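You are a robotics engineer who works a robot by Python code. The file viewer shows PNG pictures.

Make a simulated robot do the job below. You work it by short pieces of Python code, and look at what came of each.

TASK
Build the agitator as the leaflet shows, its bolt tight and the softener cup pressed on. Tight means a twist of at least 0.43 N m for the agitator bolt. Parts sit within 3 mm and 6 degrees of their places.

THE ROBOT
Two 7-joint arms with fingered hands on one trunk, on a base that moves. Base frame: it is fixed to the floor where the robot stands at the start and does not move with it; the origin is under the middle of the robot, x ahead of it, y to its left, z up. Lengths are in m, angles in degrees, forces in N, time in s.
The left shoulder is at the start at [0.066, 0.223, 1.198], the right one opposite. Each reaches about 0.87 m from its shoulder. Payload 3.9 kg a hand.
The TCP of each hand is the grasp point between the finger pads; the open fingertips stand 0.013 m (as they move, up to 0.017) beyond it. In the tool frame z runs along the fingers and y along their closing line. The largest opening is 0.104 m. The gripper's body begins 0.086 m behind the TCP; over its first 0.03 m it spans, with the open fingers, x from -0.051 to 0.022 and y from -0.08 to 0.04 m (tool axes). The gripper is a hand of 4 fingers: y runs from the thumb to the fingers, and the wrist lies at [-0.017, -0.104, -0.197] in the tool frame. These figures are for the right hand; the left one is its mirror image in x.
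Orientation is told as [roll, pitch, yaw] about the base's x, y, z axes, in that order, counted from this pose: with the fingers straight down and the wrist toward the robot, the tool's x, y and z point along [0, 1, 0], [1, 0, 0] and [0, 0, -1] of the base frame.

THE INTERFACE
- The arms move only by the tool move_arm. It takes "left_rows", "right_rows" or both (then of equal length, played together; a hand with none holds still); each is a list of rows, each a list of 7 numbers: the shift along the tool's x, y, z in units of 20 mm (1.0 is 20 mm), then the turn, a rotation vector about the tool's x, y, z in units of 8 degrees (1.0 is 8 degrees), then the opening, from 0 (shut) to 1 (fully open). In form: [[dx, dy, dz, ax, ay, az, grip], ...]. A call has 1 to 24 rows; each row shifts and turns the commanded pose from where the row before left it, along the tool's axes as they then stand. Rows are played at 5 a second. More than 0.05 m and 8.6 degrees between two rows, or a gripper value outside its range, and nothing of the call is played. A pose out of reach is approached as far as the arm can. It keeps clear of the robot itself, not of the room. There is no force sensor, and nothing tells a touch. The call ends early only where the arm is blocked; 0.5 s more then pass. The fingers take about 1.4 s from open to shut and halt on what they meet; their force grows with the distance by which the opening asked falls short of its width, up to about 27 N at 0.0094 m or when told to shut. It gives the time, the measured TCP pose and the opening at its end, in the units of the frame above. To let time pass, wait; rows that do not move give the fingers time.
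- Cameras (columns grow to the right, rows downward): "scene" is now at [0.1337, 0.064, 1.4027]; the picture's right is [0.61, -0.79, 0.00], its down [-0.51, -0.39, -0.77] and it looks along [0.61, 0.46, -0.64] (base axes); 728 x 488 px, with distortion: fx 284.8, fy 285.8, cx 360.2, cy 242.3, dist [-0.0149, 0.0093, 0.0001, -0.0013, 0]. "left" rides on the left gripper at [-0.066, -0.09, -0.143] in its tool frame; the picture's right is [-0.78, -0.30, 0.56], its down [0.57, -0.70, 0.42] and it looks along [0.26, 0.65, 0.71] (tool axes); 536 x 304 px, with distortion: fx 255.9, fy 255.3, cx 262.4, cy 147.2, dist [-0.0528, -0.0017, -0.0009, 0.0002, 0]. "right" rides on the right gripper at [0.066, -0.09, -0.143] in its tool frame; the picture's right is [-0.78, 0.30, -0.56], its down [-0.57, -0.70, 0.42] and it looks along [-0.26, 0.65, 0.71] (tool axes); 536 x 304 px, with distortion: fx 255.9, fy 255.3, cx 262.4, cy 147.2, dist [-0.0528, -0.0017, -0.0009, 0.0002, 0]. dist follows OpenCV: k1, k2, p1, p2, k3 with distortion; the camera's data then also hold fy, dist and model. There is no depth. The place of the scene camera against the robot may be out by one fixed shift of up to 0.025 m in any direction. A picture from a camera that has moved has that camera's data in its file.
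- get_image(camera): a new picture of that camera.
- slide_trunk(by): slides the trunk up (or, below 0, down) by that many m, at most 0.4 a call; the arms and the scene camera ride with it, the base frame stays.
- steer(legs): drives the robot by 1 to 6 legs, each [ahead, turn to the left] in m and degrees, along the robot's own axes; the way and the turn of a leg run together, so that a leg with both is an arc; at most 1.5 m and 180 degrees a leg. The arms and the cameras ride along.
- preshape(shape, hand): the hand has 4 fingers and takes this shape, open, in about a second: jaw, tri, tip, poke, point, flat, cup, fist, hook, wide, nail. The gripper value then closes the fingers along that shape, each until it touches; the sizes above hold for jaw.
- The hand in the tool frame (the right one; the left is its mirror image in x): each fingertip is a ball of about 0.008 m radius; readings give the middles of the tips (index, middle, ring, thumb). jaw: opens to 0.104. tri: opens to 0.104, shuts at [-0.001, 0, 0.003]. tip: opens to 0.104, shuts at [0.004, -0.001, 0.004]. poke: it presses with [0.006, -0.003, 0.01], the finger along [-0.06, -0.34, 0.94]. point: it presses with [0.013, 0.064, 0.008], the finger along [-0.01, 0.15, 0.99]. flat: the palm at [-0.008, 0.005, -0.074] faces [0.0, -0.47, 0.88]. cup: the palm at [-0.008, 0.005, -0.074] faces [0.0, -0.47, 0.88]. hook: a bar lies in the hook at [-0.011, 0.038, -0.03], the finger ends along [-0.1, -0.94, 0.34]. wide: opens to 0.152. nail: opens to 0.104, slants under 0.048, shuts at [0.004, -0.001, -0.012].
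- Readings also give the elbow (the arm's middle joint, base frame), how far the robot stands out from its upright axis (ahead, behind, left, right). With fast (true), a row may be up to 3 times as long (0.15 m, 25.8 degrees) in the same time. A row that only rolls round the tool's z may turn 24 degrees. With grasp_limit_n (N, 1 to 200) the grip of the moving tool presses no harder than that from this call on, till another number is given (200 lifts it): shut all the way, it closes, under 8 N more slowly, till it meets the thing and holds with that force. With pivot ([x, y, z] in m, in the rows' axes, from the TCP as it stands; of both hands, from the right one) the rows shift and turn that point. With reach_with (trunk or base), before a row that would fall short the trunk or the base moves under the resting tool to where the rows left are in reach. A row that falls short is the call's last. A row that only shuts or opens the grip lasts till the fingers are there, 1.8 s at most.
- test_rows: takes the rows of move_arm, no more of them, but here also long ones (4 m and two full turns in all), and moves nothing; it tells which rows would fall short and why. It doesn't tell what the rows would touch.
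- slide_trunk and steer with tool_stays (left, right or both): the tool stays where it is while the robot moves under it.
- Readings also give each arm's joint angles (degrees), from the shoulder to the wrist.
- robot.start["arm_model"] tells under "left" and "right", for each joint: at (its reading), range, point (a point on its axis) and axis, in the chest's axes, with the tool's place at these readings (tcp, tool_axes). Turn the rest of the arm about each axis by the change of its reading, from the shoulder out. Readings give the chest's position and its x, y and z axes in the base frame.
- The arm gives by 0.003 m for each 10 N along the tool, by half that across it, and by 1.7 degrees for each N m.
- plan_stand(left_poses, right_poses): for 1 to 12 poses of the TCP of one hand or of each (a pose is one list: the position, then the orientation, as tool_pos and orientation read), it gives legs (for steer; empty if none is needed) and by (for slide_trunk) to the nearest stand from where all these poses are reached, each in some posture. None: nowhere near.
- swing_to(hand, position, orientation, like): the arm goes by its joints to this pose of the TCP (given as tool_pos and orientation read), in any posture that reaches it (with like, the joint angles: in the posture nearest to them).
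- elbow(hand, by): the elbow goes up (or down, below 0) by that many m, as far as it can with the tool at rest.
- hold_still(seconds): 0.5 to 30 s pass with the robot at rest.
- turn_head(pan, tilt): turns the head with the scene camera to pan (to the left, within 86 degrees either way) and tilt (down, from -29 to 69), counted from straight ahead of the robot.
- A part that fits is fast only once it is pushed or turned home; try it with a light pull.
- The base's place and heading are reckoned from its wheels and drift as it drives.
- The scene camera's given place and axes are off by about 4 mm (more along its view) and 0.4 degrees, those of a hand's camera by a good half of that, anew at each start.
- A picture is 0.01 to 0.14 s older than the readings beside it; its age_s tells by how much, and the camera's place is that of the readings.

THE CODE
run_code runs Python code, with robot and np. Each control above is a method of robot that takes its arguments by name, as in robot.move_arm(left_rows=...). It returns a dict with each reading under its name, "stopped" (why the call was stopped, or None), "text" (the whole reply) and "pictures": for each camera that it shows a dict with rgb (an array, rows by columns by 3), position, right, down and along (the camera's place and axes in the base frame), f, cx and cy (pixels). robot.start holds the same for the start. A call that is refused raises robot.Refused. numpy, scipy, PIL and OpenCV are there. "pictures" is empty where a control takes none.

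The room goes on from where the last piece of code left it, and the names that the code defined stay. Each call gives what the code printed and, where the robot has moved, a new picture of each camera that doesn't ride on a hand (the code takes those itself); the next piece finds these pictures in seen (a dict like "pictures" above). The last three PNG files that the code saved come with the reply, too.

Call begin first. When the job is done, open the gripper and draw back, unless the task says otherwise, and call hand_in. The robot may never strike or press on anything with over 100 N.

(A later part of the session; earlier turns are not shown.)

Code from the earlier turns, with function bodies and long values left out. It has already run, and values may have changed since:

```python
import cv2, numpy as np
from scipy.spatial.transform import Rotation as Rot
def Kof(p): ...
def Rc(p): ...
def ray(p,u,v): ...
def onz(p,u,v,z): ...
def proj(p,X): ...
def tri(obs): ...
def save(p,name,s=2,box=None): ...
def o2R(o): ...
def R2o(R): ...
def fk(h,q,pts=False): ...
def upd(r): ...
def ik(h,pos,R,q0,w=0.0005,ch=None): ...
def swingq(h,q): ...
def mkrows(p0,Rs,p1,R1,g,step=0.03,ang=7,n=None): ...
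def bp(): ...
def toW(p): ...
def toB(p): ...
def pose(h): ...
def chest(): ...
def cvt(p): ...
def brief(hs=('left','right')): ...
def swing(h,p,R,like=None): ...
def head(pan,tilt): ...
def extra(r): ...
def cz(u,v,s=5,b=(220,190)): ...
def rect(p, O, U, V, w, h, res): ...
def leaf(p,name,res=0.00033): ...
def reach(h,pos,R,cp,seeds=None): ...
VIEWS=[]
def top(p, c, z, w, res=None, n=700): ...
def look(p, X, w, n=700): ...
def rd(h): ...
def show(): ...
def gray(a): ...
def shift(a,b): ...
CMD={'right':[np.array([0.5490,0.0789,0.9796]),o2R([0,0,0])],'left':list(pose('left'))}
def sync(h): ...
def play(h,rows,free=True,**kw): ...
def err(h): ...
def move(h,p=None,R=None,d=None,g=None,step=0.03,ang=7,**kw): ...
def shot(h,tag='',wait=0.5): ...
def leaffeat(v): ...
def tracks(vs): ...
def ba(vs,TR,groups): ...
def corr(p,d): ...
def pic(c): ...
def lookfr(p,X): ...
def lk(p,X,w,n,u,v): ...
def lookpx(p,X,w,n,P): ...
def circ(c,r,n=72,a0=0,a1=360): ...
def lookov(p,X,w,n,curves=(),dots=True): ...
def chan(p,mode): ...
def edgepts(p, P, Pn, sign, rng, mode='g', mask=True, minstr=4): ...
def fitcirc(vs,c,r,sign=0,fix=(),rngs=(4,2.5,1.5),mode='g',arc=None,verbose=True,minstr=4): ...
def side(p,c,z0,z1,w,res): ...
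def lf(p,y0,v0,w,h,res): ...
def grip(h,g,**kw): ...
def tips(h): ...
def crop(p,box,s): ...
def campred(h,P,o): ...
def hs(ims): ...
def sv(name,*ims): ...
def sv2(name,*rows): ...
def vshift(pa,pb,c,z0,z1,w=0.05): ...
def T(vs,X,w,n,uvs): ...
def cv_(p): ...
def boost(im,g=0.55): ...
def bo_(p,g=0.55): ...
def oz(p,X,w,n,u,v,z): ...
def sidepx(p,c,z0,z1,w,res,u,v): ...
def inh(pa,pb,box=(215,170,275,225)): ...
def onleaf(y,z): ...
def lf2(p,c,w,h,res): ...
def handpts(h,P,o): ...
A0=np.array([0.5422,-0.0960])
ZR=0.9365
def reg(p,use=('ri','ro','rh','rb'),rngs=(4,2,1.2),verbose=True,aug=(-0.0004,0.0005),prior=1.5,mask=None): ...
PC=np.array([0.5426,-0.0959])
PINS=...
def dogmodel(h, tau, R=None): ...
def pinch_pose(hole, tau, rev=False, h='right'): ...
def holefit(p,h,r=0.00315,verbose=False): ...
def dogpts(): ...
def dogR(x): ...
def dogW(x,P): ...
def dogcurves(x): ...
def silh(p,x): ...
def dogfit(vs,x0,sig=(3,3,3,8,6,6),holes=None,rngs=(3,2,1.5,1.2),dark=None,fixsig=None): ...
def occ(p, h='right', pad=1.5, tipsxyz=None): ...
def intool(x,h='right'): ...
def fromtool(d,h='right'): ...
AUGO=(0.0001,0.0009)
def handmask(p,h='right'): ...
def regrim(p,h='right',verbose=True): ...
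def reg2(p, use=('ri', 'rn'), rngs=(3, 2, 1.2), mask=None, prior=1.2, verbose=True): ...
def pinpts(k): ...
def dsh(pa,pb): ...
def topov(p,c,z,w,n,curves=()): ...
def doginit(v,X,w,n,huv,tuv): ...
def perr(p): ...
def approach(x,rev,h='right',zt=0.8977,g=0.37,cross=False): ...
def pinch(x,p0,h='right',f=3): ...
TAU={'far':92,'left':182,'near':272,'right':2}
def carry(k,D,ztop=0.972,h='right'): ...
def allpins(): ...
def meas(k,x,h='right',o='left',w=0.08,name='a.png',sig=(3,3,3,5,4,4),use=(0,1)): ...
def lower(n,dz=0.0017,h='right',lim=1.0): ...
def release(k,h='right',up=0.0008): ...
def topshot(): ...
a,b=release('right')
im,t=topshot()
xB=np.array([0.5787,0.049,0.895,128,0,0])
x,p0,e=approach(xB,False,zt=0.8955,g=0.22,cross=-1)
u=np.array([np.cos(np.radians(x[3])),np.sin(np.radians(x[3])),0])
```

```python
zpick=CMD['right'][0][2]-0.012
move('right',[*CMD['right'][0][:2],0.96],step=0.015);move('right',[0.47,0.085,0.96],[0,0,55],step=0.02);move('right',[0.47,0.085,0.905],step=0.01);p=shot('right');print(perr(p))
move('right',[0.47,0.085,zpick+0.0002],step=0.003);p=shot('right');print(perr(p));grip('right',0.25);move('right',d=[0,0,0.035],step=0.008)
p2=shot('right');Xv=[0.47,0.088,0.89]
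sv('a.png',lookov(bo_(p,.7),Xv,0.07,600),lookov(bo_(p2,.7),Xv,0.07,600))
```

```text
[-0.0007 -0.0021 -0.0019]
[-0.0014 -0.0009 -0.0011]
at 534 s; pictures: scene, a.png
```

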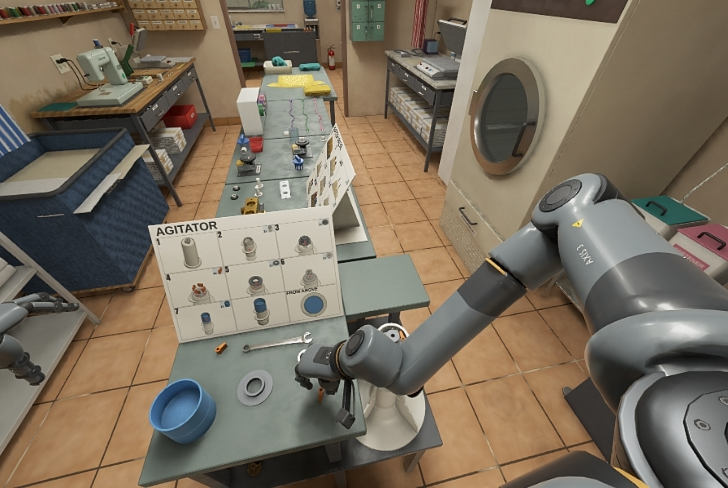

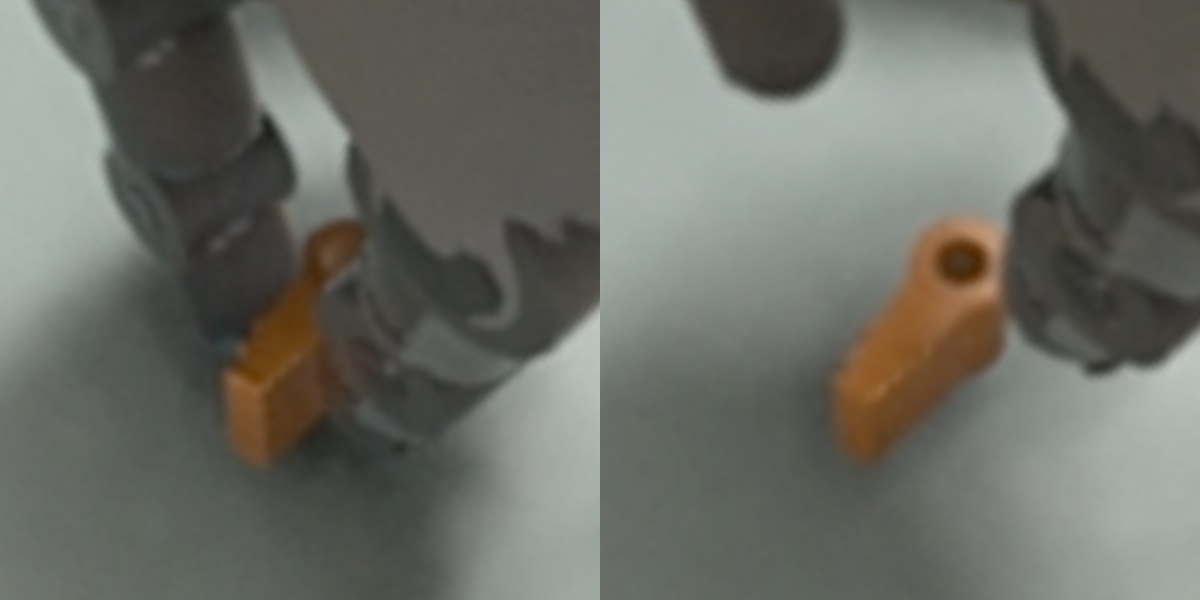

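```python
x=doginit(p2,Xv,.07,600,(360,261),(250,392));print(x)
x,p0,e=approach(x,False)
```

```text
[  0.4746   0.0824   0.895  166.9721   0.       0.    ]
dog [0.4739 0.0815 0.896 ] [166.9   0.   -0. ] sd [0.1 0.1 0.  0.4 0.1 0.1] n [109] bias [-0.04] med 0.34
err [[-0.4, -0.7, -0.8], [-0.8, -0.3, -1.1], [-0.5, -0.8, -0.0], [-1.2, 0.7, -0.8]] [-0.7 -0.3 -0.7]
dog [0.4741 0.0816 0.8957] [166.4   0.   -0. ] sd [0.1 0.1 0.  0.4 0.1 0.1] n [119] bias [-0.11] med 0.27
dog [0.4724 0.0818 0.8957] [166.5   0.   -0.1] sd [0.1 0.1 0.  0.4 0.1 0.1] n [109] bias [-0.09] med 0.29
residual [-1.6  0.1] 0.1 in tool [5.4 5.2 2.7]
t 544.9 stop None base [0.0823 0.0626] 7.5 chestz 1.3633
  right [0.4661 0.0797 0.8985] [  0.1   0.  -25.3] gap 0.0356 tip q [56.3, 32.1, -107.6, 115.5, 21.5, -97.2, 145.8] elb [ 0.44 -0.21  1.23]
at 545 s; pictures: scene, a.png
```

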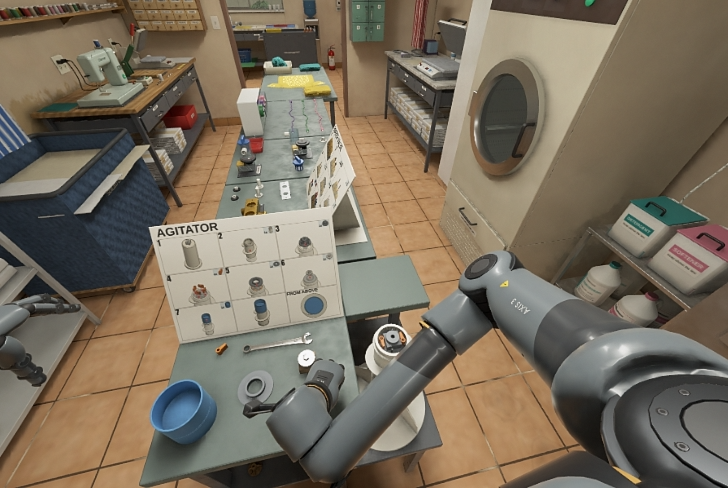

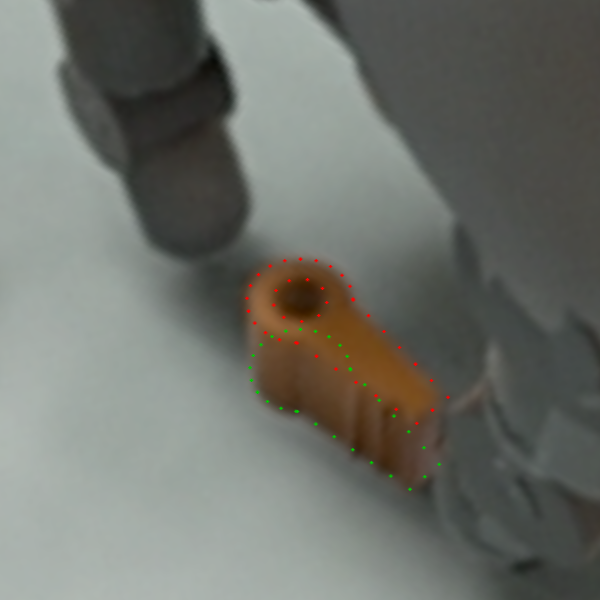

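```python
xh,DH=pinch(x,p0)
for P,o in [([0.57,0.05,1.01],[0,-25,-30]),([0.55,0.02,1.0],[0,-20,-20]),([0.62,0.055,1.01],[0,-30,-62]),([0.68,0.0,1.02],[0,-20,-100])]:
    c=campred('left',P,o);d=np.r_[PINS['near'],0.945]-c['position'];print(c['position'],proj(c,[*PINS['near'],0.945]),np.degrees(np.arctan2(d[1],d[0])),np.linalg.norm(d),reach('left',P,o2R(o),chest()[0]))
```

```text
0.0217 [[8.2, 16.7, 3.0], [-1.1, -21.6, 2.3]]
0.0217 [[8.2, 16.7, 3.0], [-1.1, -21.6, 2.3]]
dog [0.4736 0.0822 0.9077] [168.7  -2.7  -2.4] sd [0.1 0.2 0.  0.7 1.6 1.3] n [78] bias [-0.22] med 0.28
in tool [6.2 6.1 2.7]
[0.4168 0.0638 1.1008] [473.4968 125.3707] -56.49117619622138 0.24053825658655115 [ 19.0979  42.5405 -64.7605 116.7026 -20.4883 -43.9638  67.1164]
[0.4047 0.0041 1.1027] [438.7032 148.7763] -39.40483278495627 0.21530175362867124 [ 21.0726  32.5916 -69.6295 114.8087 -22.0915 -62.2739  70.6954]
[0.494  0.1544 1.0883] [447.4121 102.604 ] -84.36628909015744 0.28345767681595374 [ 40.1759  53.1477 -75.0373  98.8623  -7.2066   3.6357  63.3717]
[0.6392 0.1404 1.1227] [403.578   91.5362] -117.85686419512083 0.314362982173037 [ 46.8825   4.4368 -16.2037  58.8883  74.4037 -83.1336 -73.1614]
at 549 s; pictures: scene, a.png
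```

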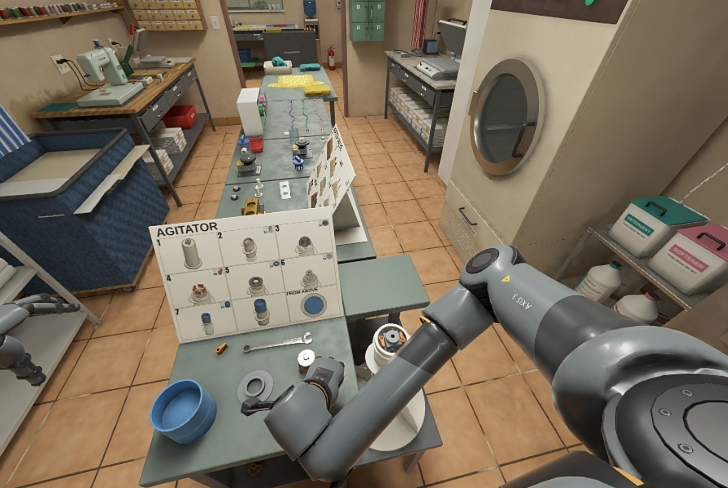

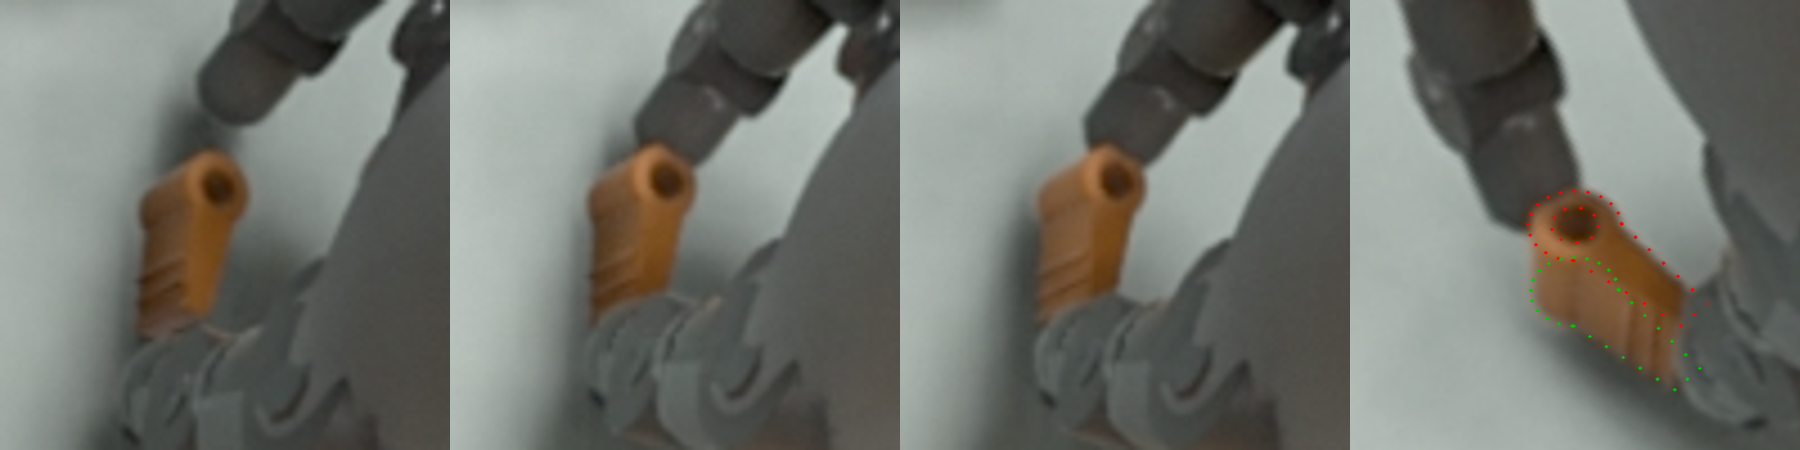

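```python
carry('near',DH,0.968)
LO2=([0.545,0.05,1.005],[0,-22,-24])
move('left',[0.56,0.25,1.08],[0,-22,-24]);move('left',*LO2);brief(['left'])
x=fromtool(DH)
x,bot,vs=meas('near',x,w=0.1,sig=(3,3,2,3,3,3))
```

```text
77.71359043531243 (array([ 0. , -1.8, -0.8]), array([0.14, 0.17, 0.19])) 0.0216
t 555.2 stop None base [0.0823 0.0626] 7.5 chestz 1.3613
  right [ 0.5228 -0.098   0.9699] [ 0.2 -0.1 77.9] gap 0.0216 tip q [82.2, 84.2, -132.3, 114.6, -10.1, 13.1, 68.0] elb [ 0.36 -0.38  1.42]
t 560.0 stop None base [0.0823 0.0626] 7.5 chestz 1.3676
  left [0.5446 0.0511 1.0051] [  0.3 -22.1 -24.3] gap 0.1038 jaw q [36.4, 39.7, -83.1, 115.1, -19.9, -54.4, 81.2] elb [0.28 0.46 1.19]
reg right [-0.87  1.24 -0.18  0.68] [19, 7] 0.34
reg left [ 1.52 -1.03 -0.65  0.81] [37, 14] 0.3
dog [ 0.5172 -0.0919  0.9662] [-81.3   2.9   4.8] sd [0.2 0.3 0.1 0.5 1.4 0.9] n [73, 58] bias [0.31 0.72] med 0.4
bottom of hole - pin top (mm) [-0.2 -1.7 16. ]
at 561 s; pictures: scene, a.png
```

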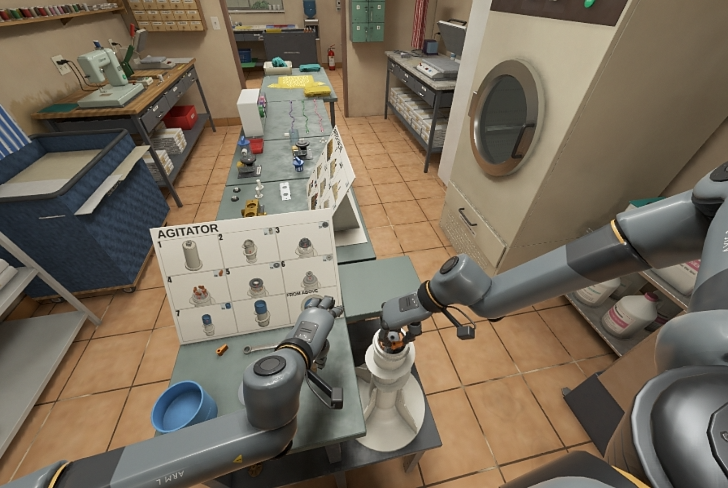

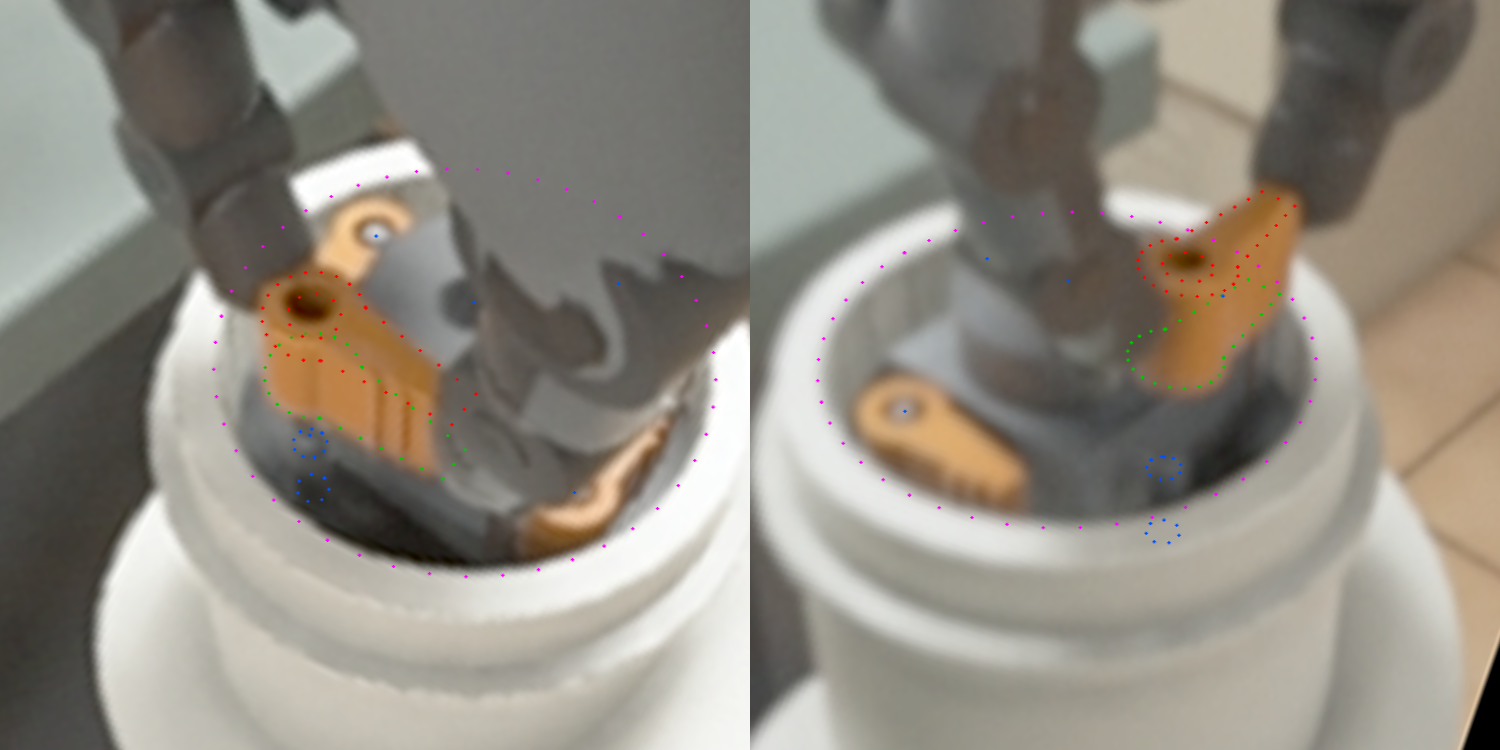

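```python
Xv=[*(PINS['near']*.6+PC*.4),0.943]
X,e=tri([lk(vs[0],Xv,.1,750,305,302),lk(vs[1],Xv,.1,750,434,260)]);print(X,e,(X[:2]-PINS['near'])*1e3)
pk=[v for v in VIEWS if v['tag']=='pick'][-1]
sv('a.png',crop(bo_(pk,.7),(225,160,285,230),10),crop(bo_(vs[0],.7),(225,160,285,230),10))
xv=np.r_[X,272,0,0]
sv('b.png',*[lookov(bo_(v,.6),X-[0,0.008,.007],0.05,700,dogcurves(xv)) for v in vs])
```

```text
[ 0.5169 -0.0908  0.968 ] [0.0001, 0.0001] [-1.0308 -1.8258]
at 561 s; pictures: a.png, b.png
```

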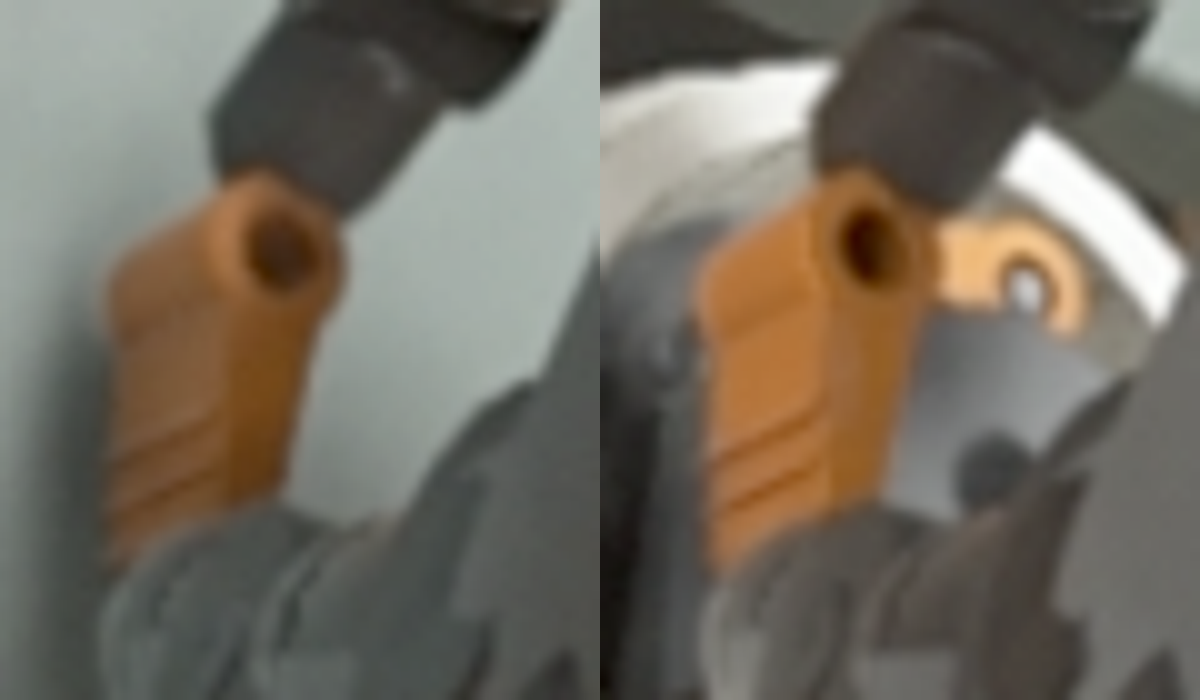

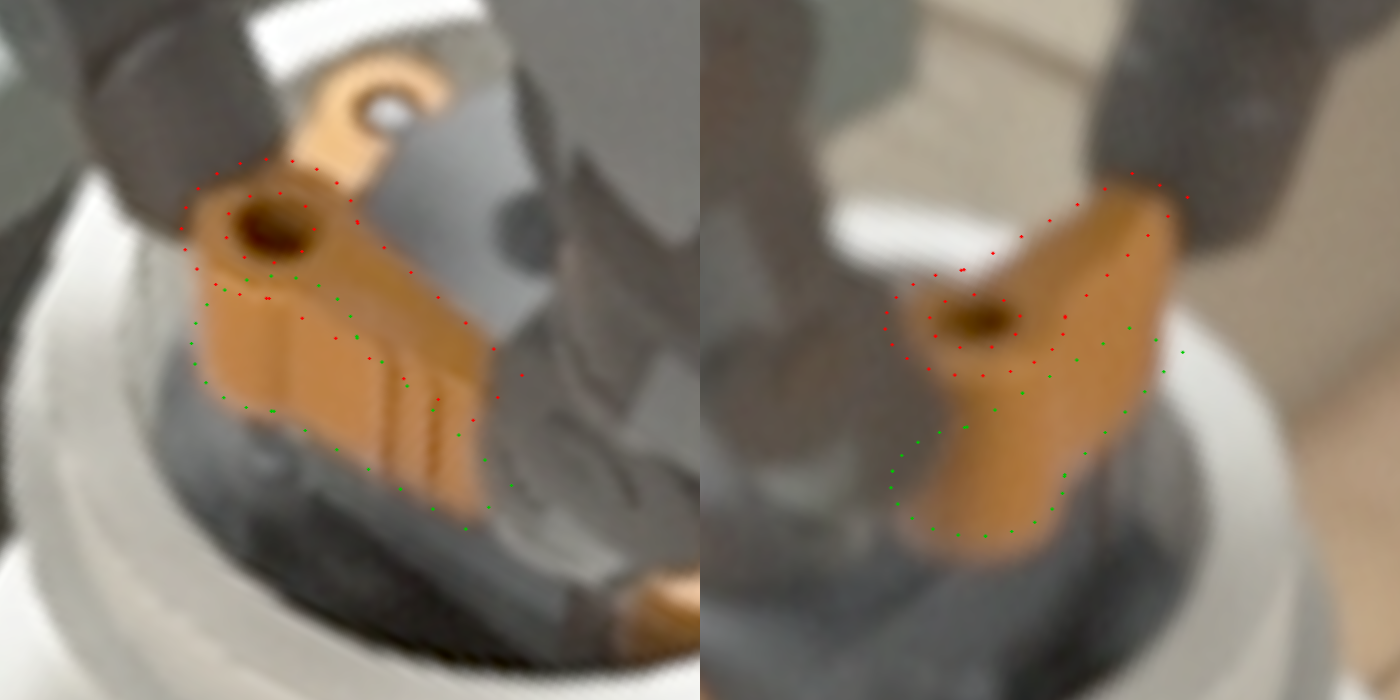

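```python
def adjust(D,d,dyaw,h='right'):
    P,R=CMD[h];hole=P+R@D[0];R2=Rot.from_euler('z',dyaw,degrees=True).as_matrix()@R
    move(h,hole+np.array(d)-R2@D[0],R2,step=0.005)
def views(k,x,h='right',w=0.06):
    a=shot(h,'ins');b=shot('left','ins',0);vs=[reg2(v,mask=handmask(v,h)) for v in(a,b)];Xv=np.r_[PINS[k]*.8+PC*.2,0.945]
    sv('a.png',*[lookov(bo_(v,.6),Xv,w,750,dogcurves(x)+[np.vstack([pinpts(k),allpins()]),circ([*(A0+AUGO),ZR],0.0349,48)]) for v in vs]);return vs,Xv
adjust(DH,[0.0007,0.0017,0],-2.5);move('right',d=[0,0,-0.014],step=0.005)
vs,Xv=views('near',np.r_[PINS['near'],0.954,272,0,0])
```

```text
reg right [-0.36 -0.32 -0.56  0.7 ] [4, 4] 0.16
reg left [ 0.55 -0.43 -0.09  0.74] [29, 12] 0.36
at 563 s; pictures: scene, a.png
```

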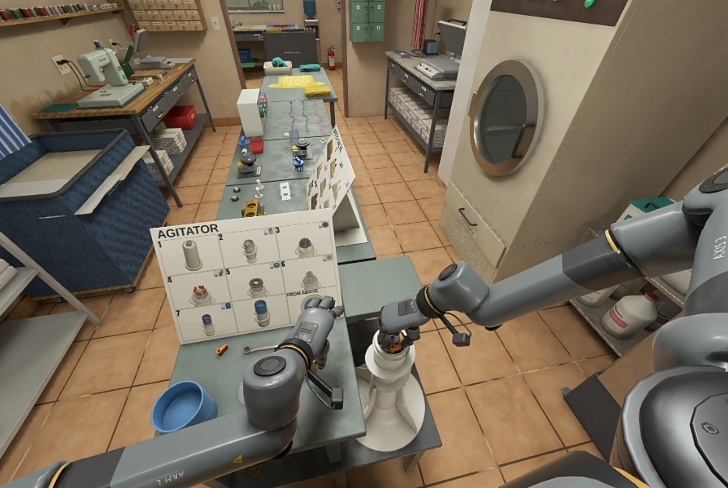

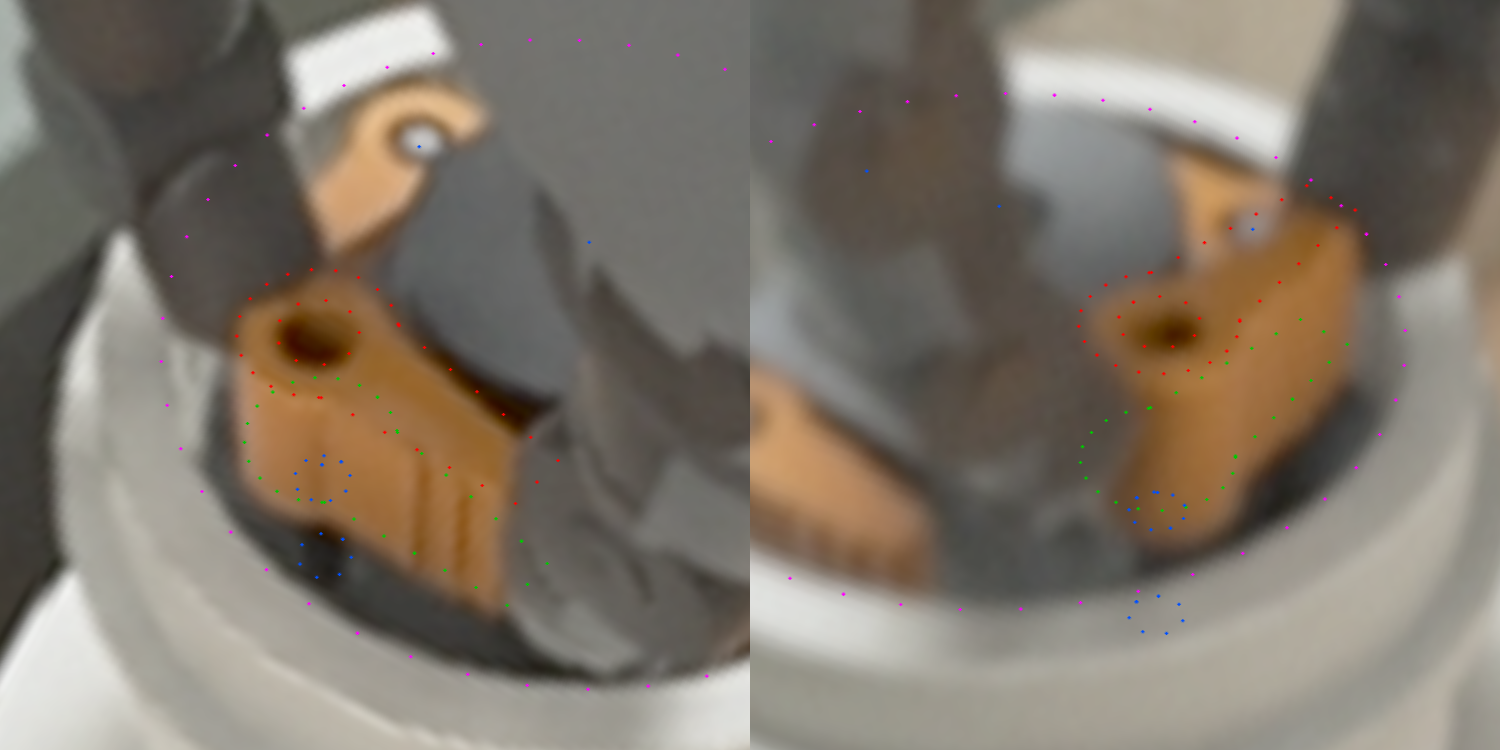

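```python
move('right',d=[0.0017,0,0])
vs,Xv=views('near',np.r_[PINS['near']+[0.0009,0],0.953,272,-4,0])
```

```text
reg right [-0.63  1.1  -0.75  0.65] [18, 4] 0.29
reg left [ 0.61 -0.45 -0.11  0.73] [29, 12] 0.42
at 564 s; pictures: scene, a.png
```

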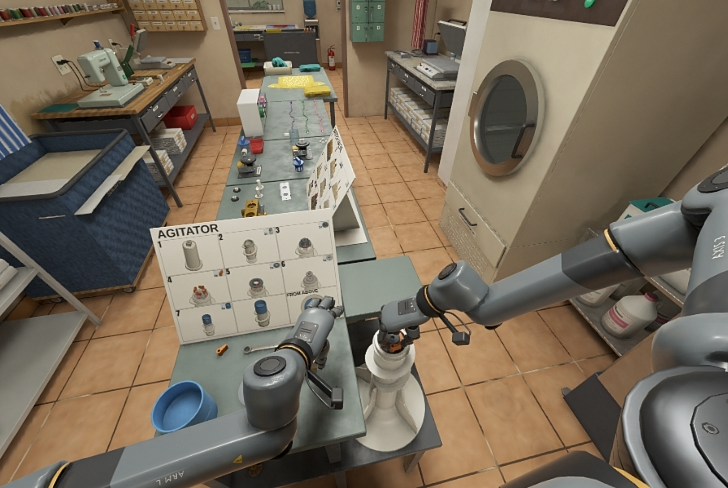

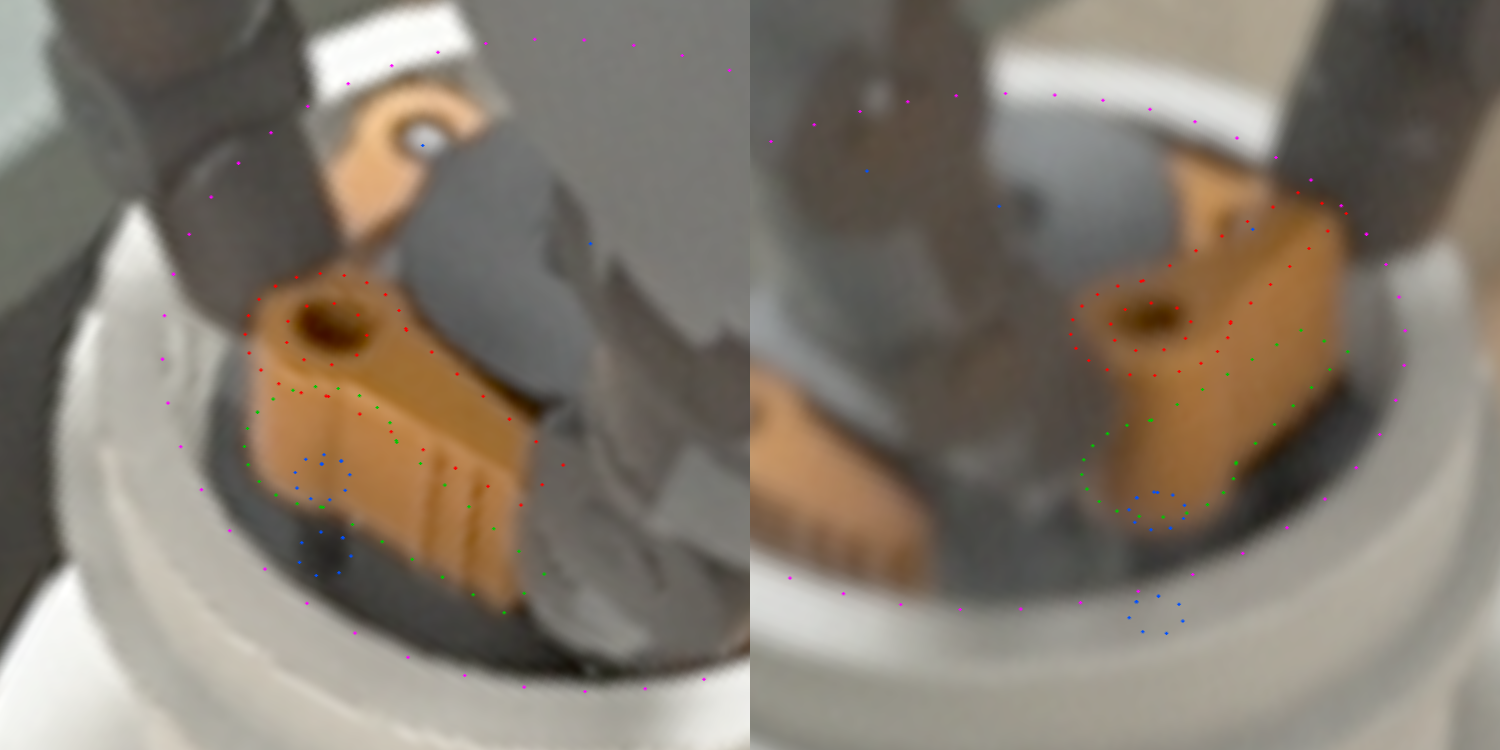

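```python
print(CMD['right'][0])
move('right',d=[0,0.0002,0])
seq=lower(4,0.0018)
vs,Xv=views('near',np.r_[PINS['near']+[0.0007,0],0.946,272,-4,0])
```

```text
[ 0.5248 -0.0947  0.9567]
0.9549 [ 0.  -1.6 -1.2] [ 0.48 -0.17] [ 0.2 -1.4 -0.8]
0.9531 [-0.  -0.4 -0.4] [ 0.52 -0.28] [-0.2 -0.7 -0.7]
0.9513 [ 0.9 -1.2 -1.4] [ 0.57 -0.47] [ 0.5  0.1 -2.3]
0.9495 [ 0.2 -1.5  0.8] [ 0.74 -0.58] [ 0.7  0.3 -1.9]
reg right [ 0.11  2.02 -1.48  0.62] [16, 4] 0.47
reg left [ 0.42 -0.35 -1.13  0.76] [26, 12] 0.38
at 569 s; pictures: scene, b.png, a.png
```

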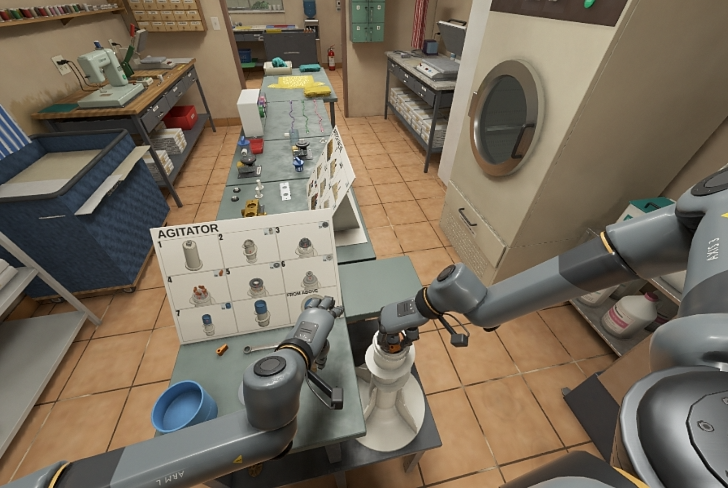

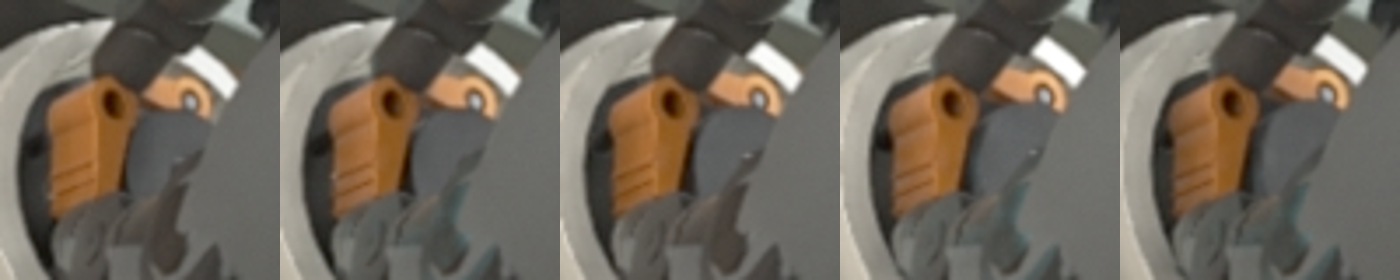

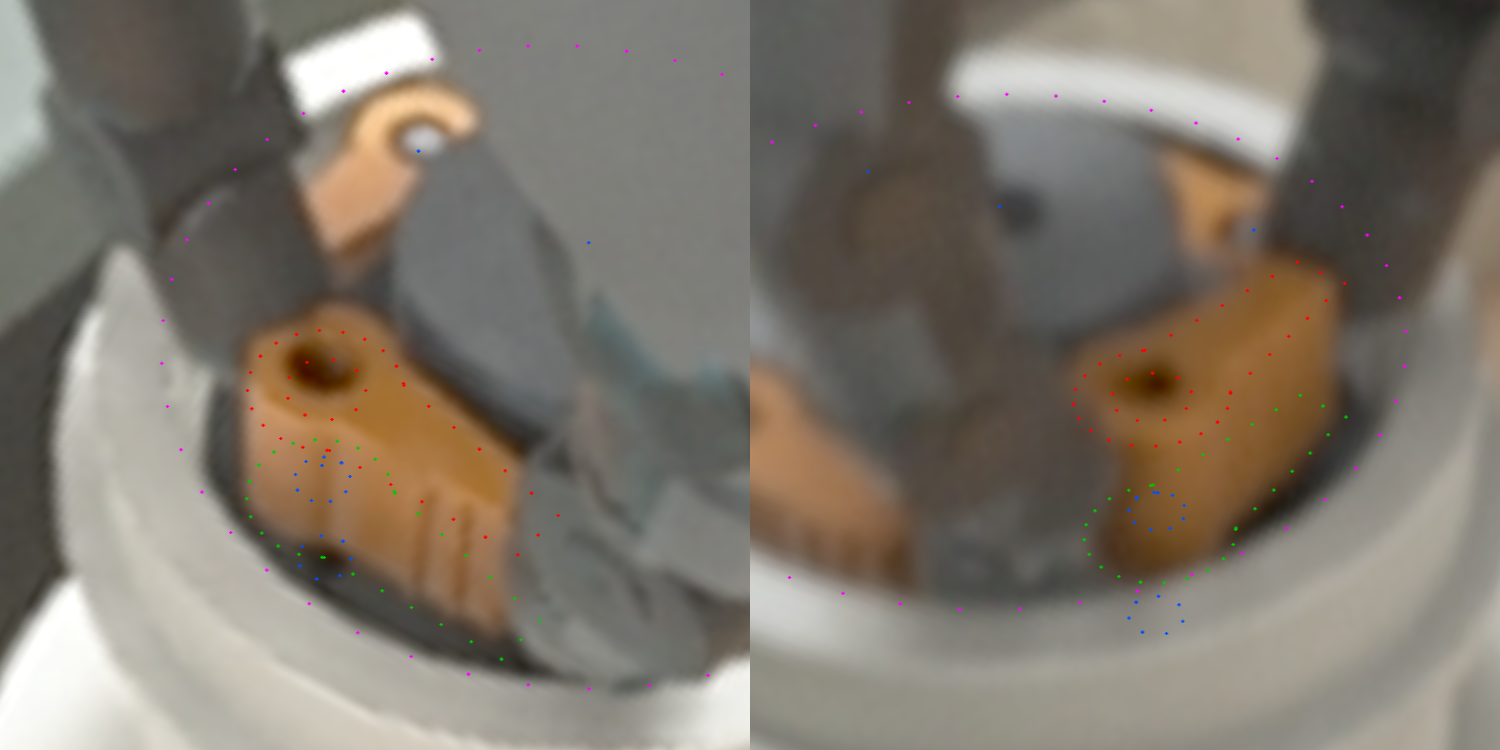

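```python
a,b=release('near',up=0.0005)
move('left',[0.56,0.25,1.08]);move('left',[0.56,0.52,1.10],[0,-15,0])
im,t=topshot()
sv('a.png',lookov(bo_(a,.6),[*PINS['near'],0.94],0.08,700),im)
```

```text
reg [-0.76  0.09 -0.49 -0.47 -0.54] along 0.34 res [('ri', 72, 0.1), ('ro', 26, -1.03), ('rh', 36, -0.05), ('rb', 24, -0.35)]
at 581 s; pictures: scene, a.png
```

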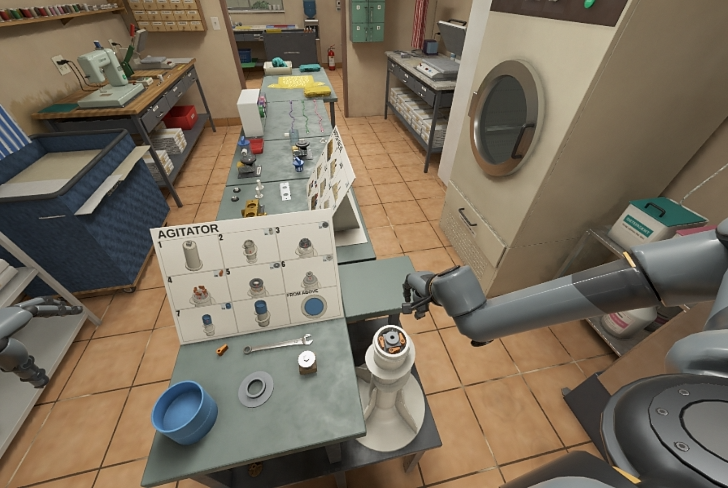

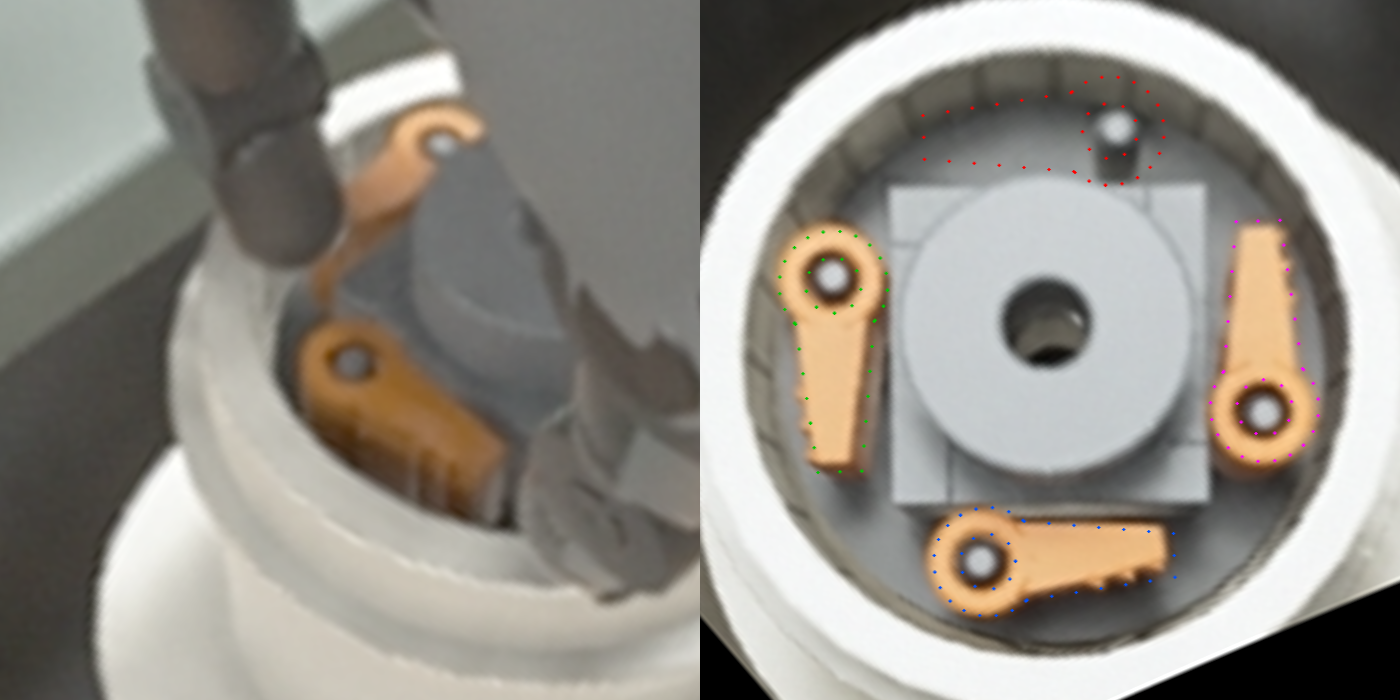

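```python
PC=np.array([0.5427,-0.0958]);PINS={k:PC+0.0256*np.array([np.cos(np.radians(a)),np.sin(np.radians(a))]) for k,a in dict(far=-17.5,left=72.5,near=162.5,right=252.5).items()}
AUGO=(-0.0004,0.0004);TAU={'far':90,'left':180,'near':270,'right':0}
move('right',d=[0,0,0.03]);move('right',[0.56,0.1,1.0],[0,0,20])
xA=np.array([0.6145,0.3215,0.895,-46.8,0,0])
print(reach('right',[0.617,0.315,0.895],o2R([0,0,29]),chest()[0]))
x,p0,e=approach(xA,False,zt=0.8955,g=0.22,cross=1)
```

```text
[ 47.2623 -15.9505 -68.8159  41.9256   9.3875 -46.9258  54.1623]
dog [0.6148 0.3221 0.8963] [-46.6  -0.    0. ] sd [0.1 0.1 0.  0.5 0.1 0.1] n [90] bias [0.07] med 0.32
err [[-0.8, -1.3, -1.3], [-0.5, 0.3, -1.3], [-1.8, -0.9, -1.2], [-1.3, 0.7, -1.6]] [-1.1 -0.3 -1.3]
dog [0.6158 0.3219 0.8963] [-45.3  -0.    0. ] sd [0.1 0.1 0.  0.5 0.1 0.1] n [93] bias [-0.05] med 0.39
dog [0.6159 0.3227 0.8963] [-46.   -0.1   0. ] sd [0.1 0.1 0.  0.5 0.1 0.1] n [91] bias [0.09] med 0.52
residual [-0.   0.8] -0.7 in tool [ 9.5 -1.7  0.5]
t 593.8 stop None base [0.0823 0.0626] 7.5 chestz 1.367
  right [0.6214 0.3146 0.896 ] [-0.1 -0.1 30.7] gap 0.0239 tip q [68.5, 3.7, -103.6, 60.8, 32.7, -42.4, 85.4] elb [ 0.44 -0.05  1.25]
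at 594 s; pictures: scene, a.png
```

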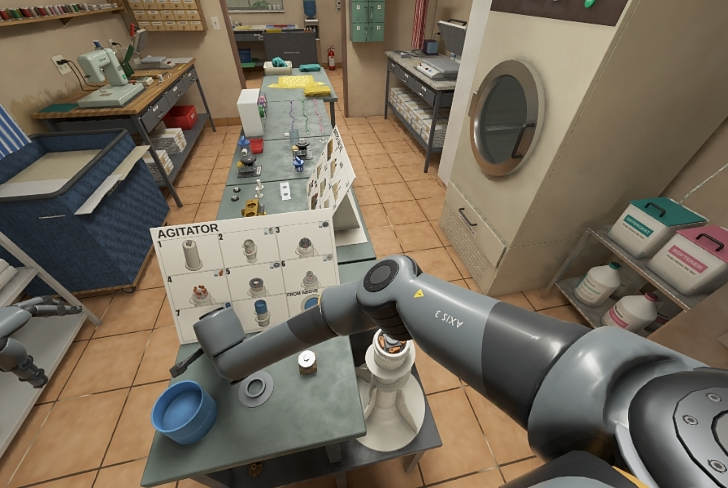

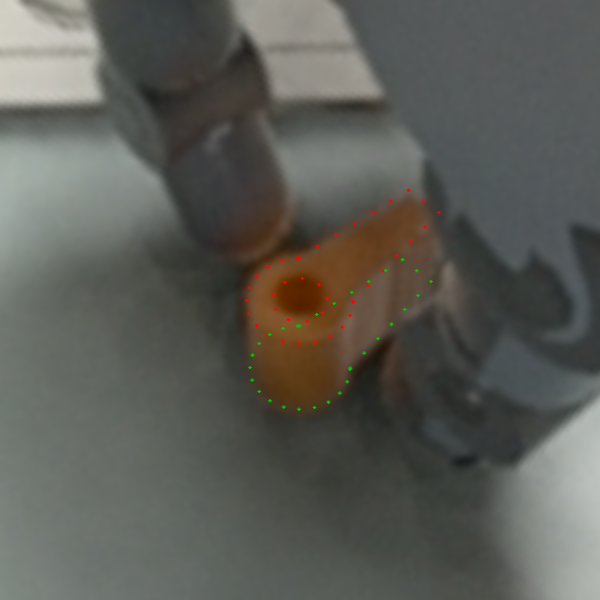

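```python
u=np.array([np.cos(np.radians(x[3])),np.sin(np.radians(x[3])),0]);move('right',d=u*0.003)
xh,DH=pinch(x,p0)
```

```text
0.0006 [[6.4, 6.9, 5.0], [-0.1, -12.1, 2.6]]
0.0006 [[6.4, 6.9, 5.0], [-0.1, -12.1, 2.6]]
dog [0.6145 0.3213 0.9083] [-35.8 -10.6   5.2] sd [0.2 0.2 0.  1.3 2.1 1.8] n [51] bias [-0.39] med 0.44
in tool [11.9 -4.3  0.5]
at 599 s; pictures: scene, a.png
```

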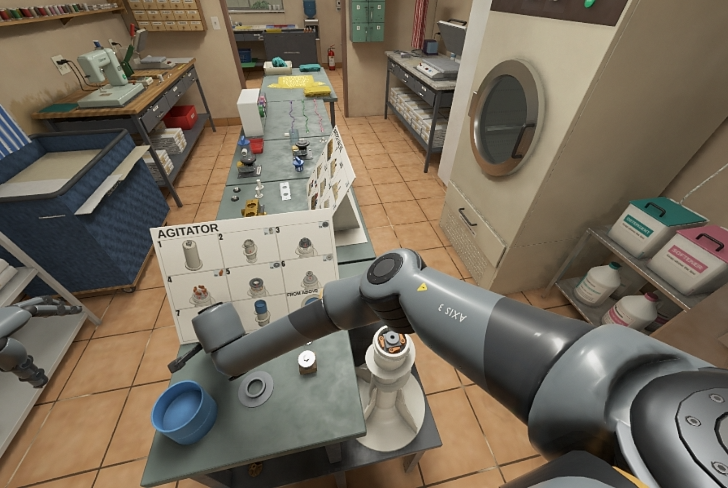

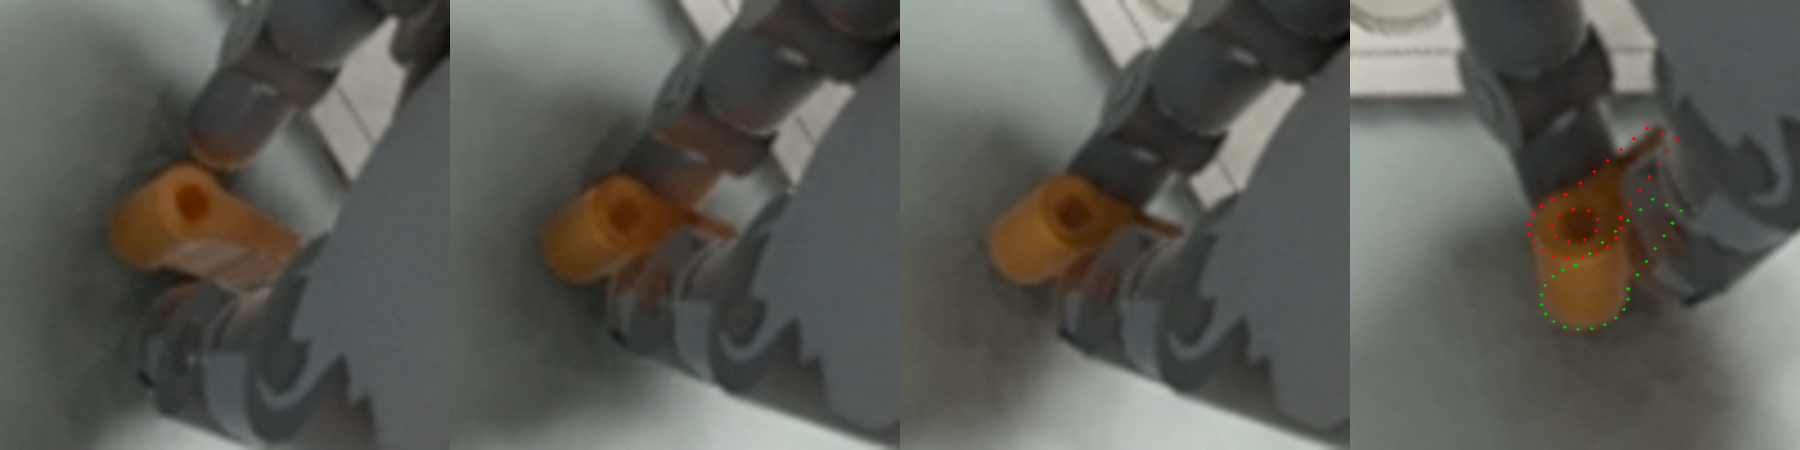

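```python
move('right',[0.61,0.31,0.96],step=0.015);move('right',[0.47,0.085,0.96],[0,0,62],step=0.02);move('right',[0.47,0.085,0.905],step=0.01);p=shot('right');print(perr(p))
move('right',[0.47,0.085,0.8967],step=0.003);p=shot('right');print(perr(p));grip('right',0.25);move('right',d=[0,0,0.035],step=0.008);move('right',d=CMD['right'][1]@[-0.015,0,0])
p2=shot('right');Xv=[0.47,0.088,0.89]
sv('a.png',lookov(bo_(p,.7),Xv,0.07,600),lookov(bo_(p2,.7),Xv,0.07,600))
```

```text
[-0.0006 -0.0018 -0.0023]
[ 0.0002 -0.0016 -0.002 ]
at 611 s; pictures: scene, a.png
```

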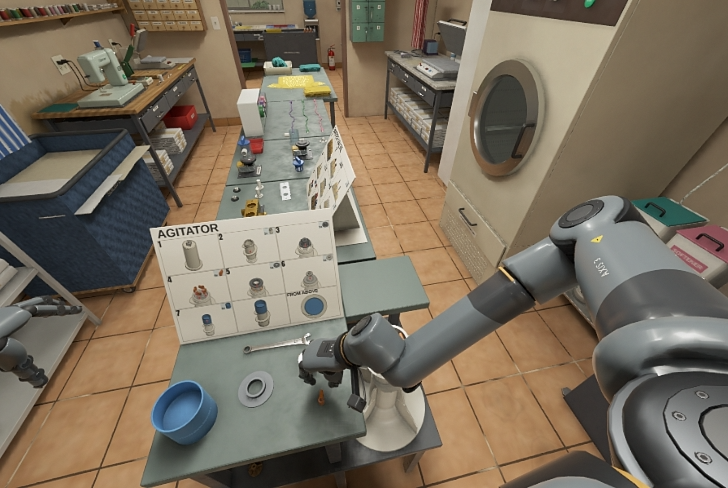

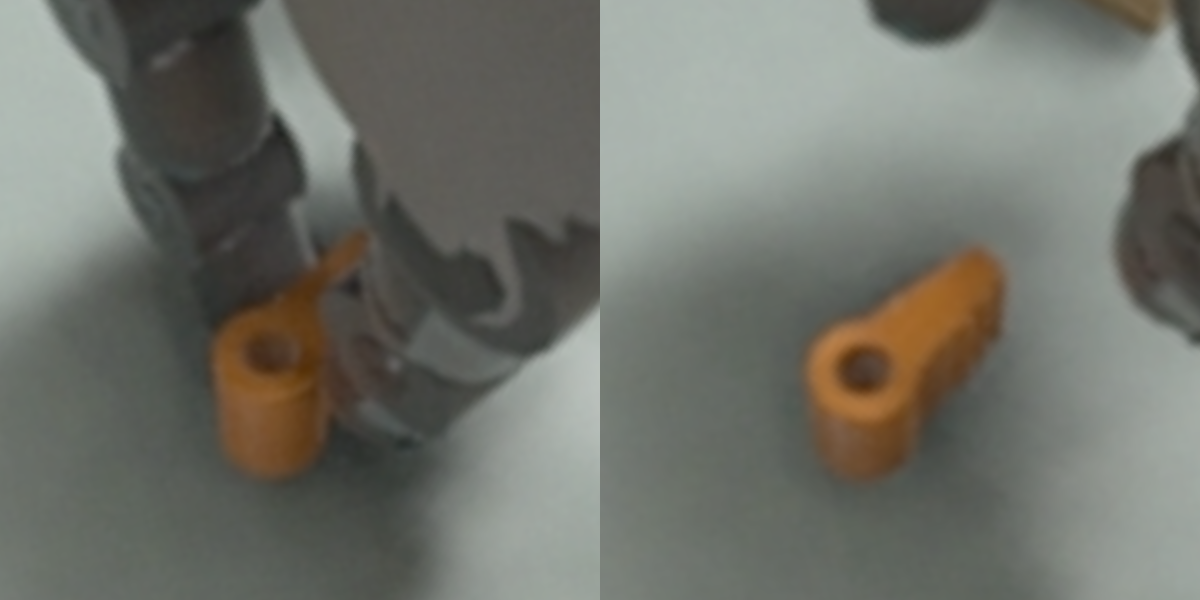

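```python
x=doginit(p2,Xv,.07,600,(264,369),(388,259));print(x)
x,p0,e=approach(x,True)
```

```text
[ 0.4581  0.084   0.895  -7.8454  0.      0.    ]
dog [0.4548 0.0848 0.8971] [-6.5  0.   0. ] sd [0.1 0.1 0.  0.5 0.1 0.1] n [97] bias [-0.01] med 0.39
err [[-0.8, -1.6, -2.0], [-0.0, -0.9, -2.3], [-0.2, -1.5, -1.0], [-0.7, -1.5, -1.7]] [-0.4 -1.4 -1.8]
dog [0.4552 0.0845 0.8968] [-6.7  0.   0.1] sd [0.1 0.1 0.  0.4 0.1 0.1] n [111] bias [-0.09] med 0.45
dog [0.4546 0.0848 0.8968] [-6.6  0.   0.1] sd [0.1 0.1 0.  0.4 0.1 0.1] n [111] bias [-0.08] med 0.42
residual [-0.6  0.3] 0.1 in tool [ 3.1 -8.8  2.7]
t 622.2 stop None base [0.0823 0.0626] 7.5 chestz 1.3684
  right [0.4617 0.0788 0.8987] [  0.3  -0.1 -18.2] gap 0.033 tip q [47.6, 34.8, -103.0, 115.3, 10.4, -95.5, 134.1] elb [ 0.41 -0.23  1.21]
at 622 s; pictures: scene, a.png
```

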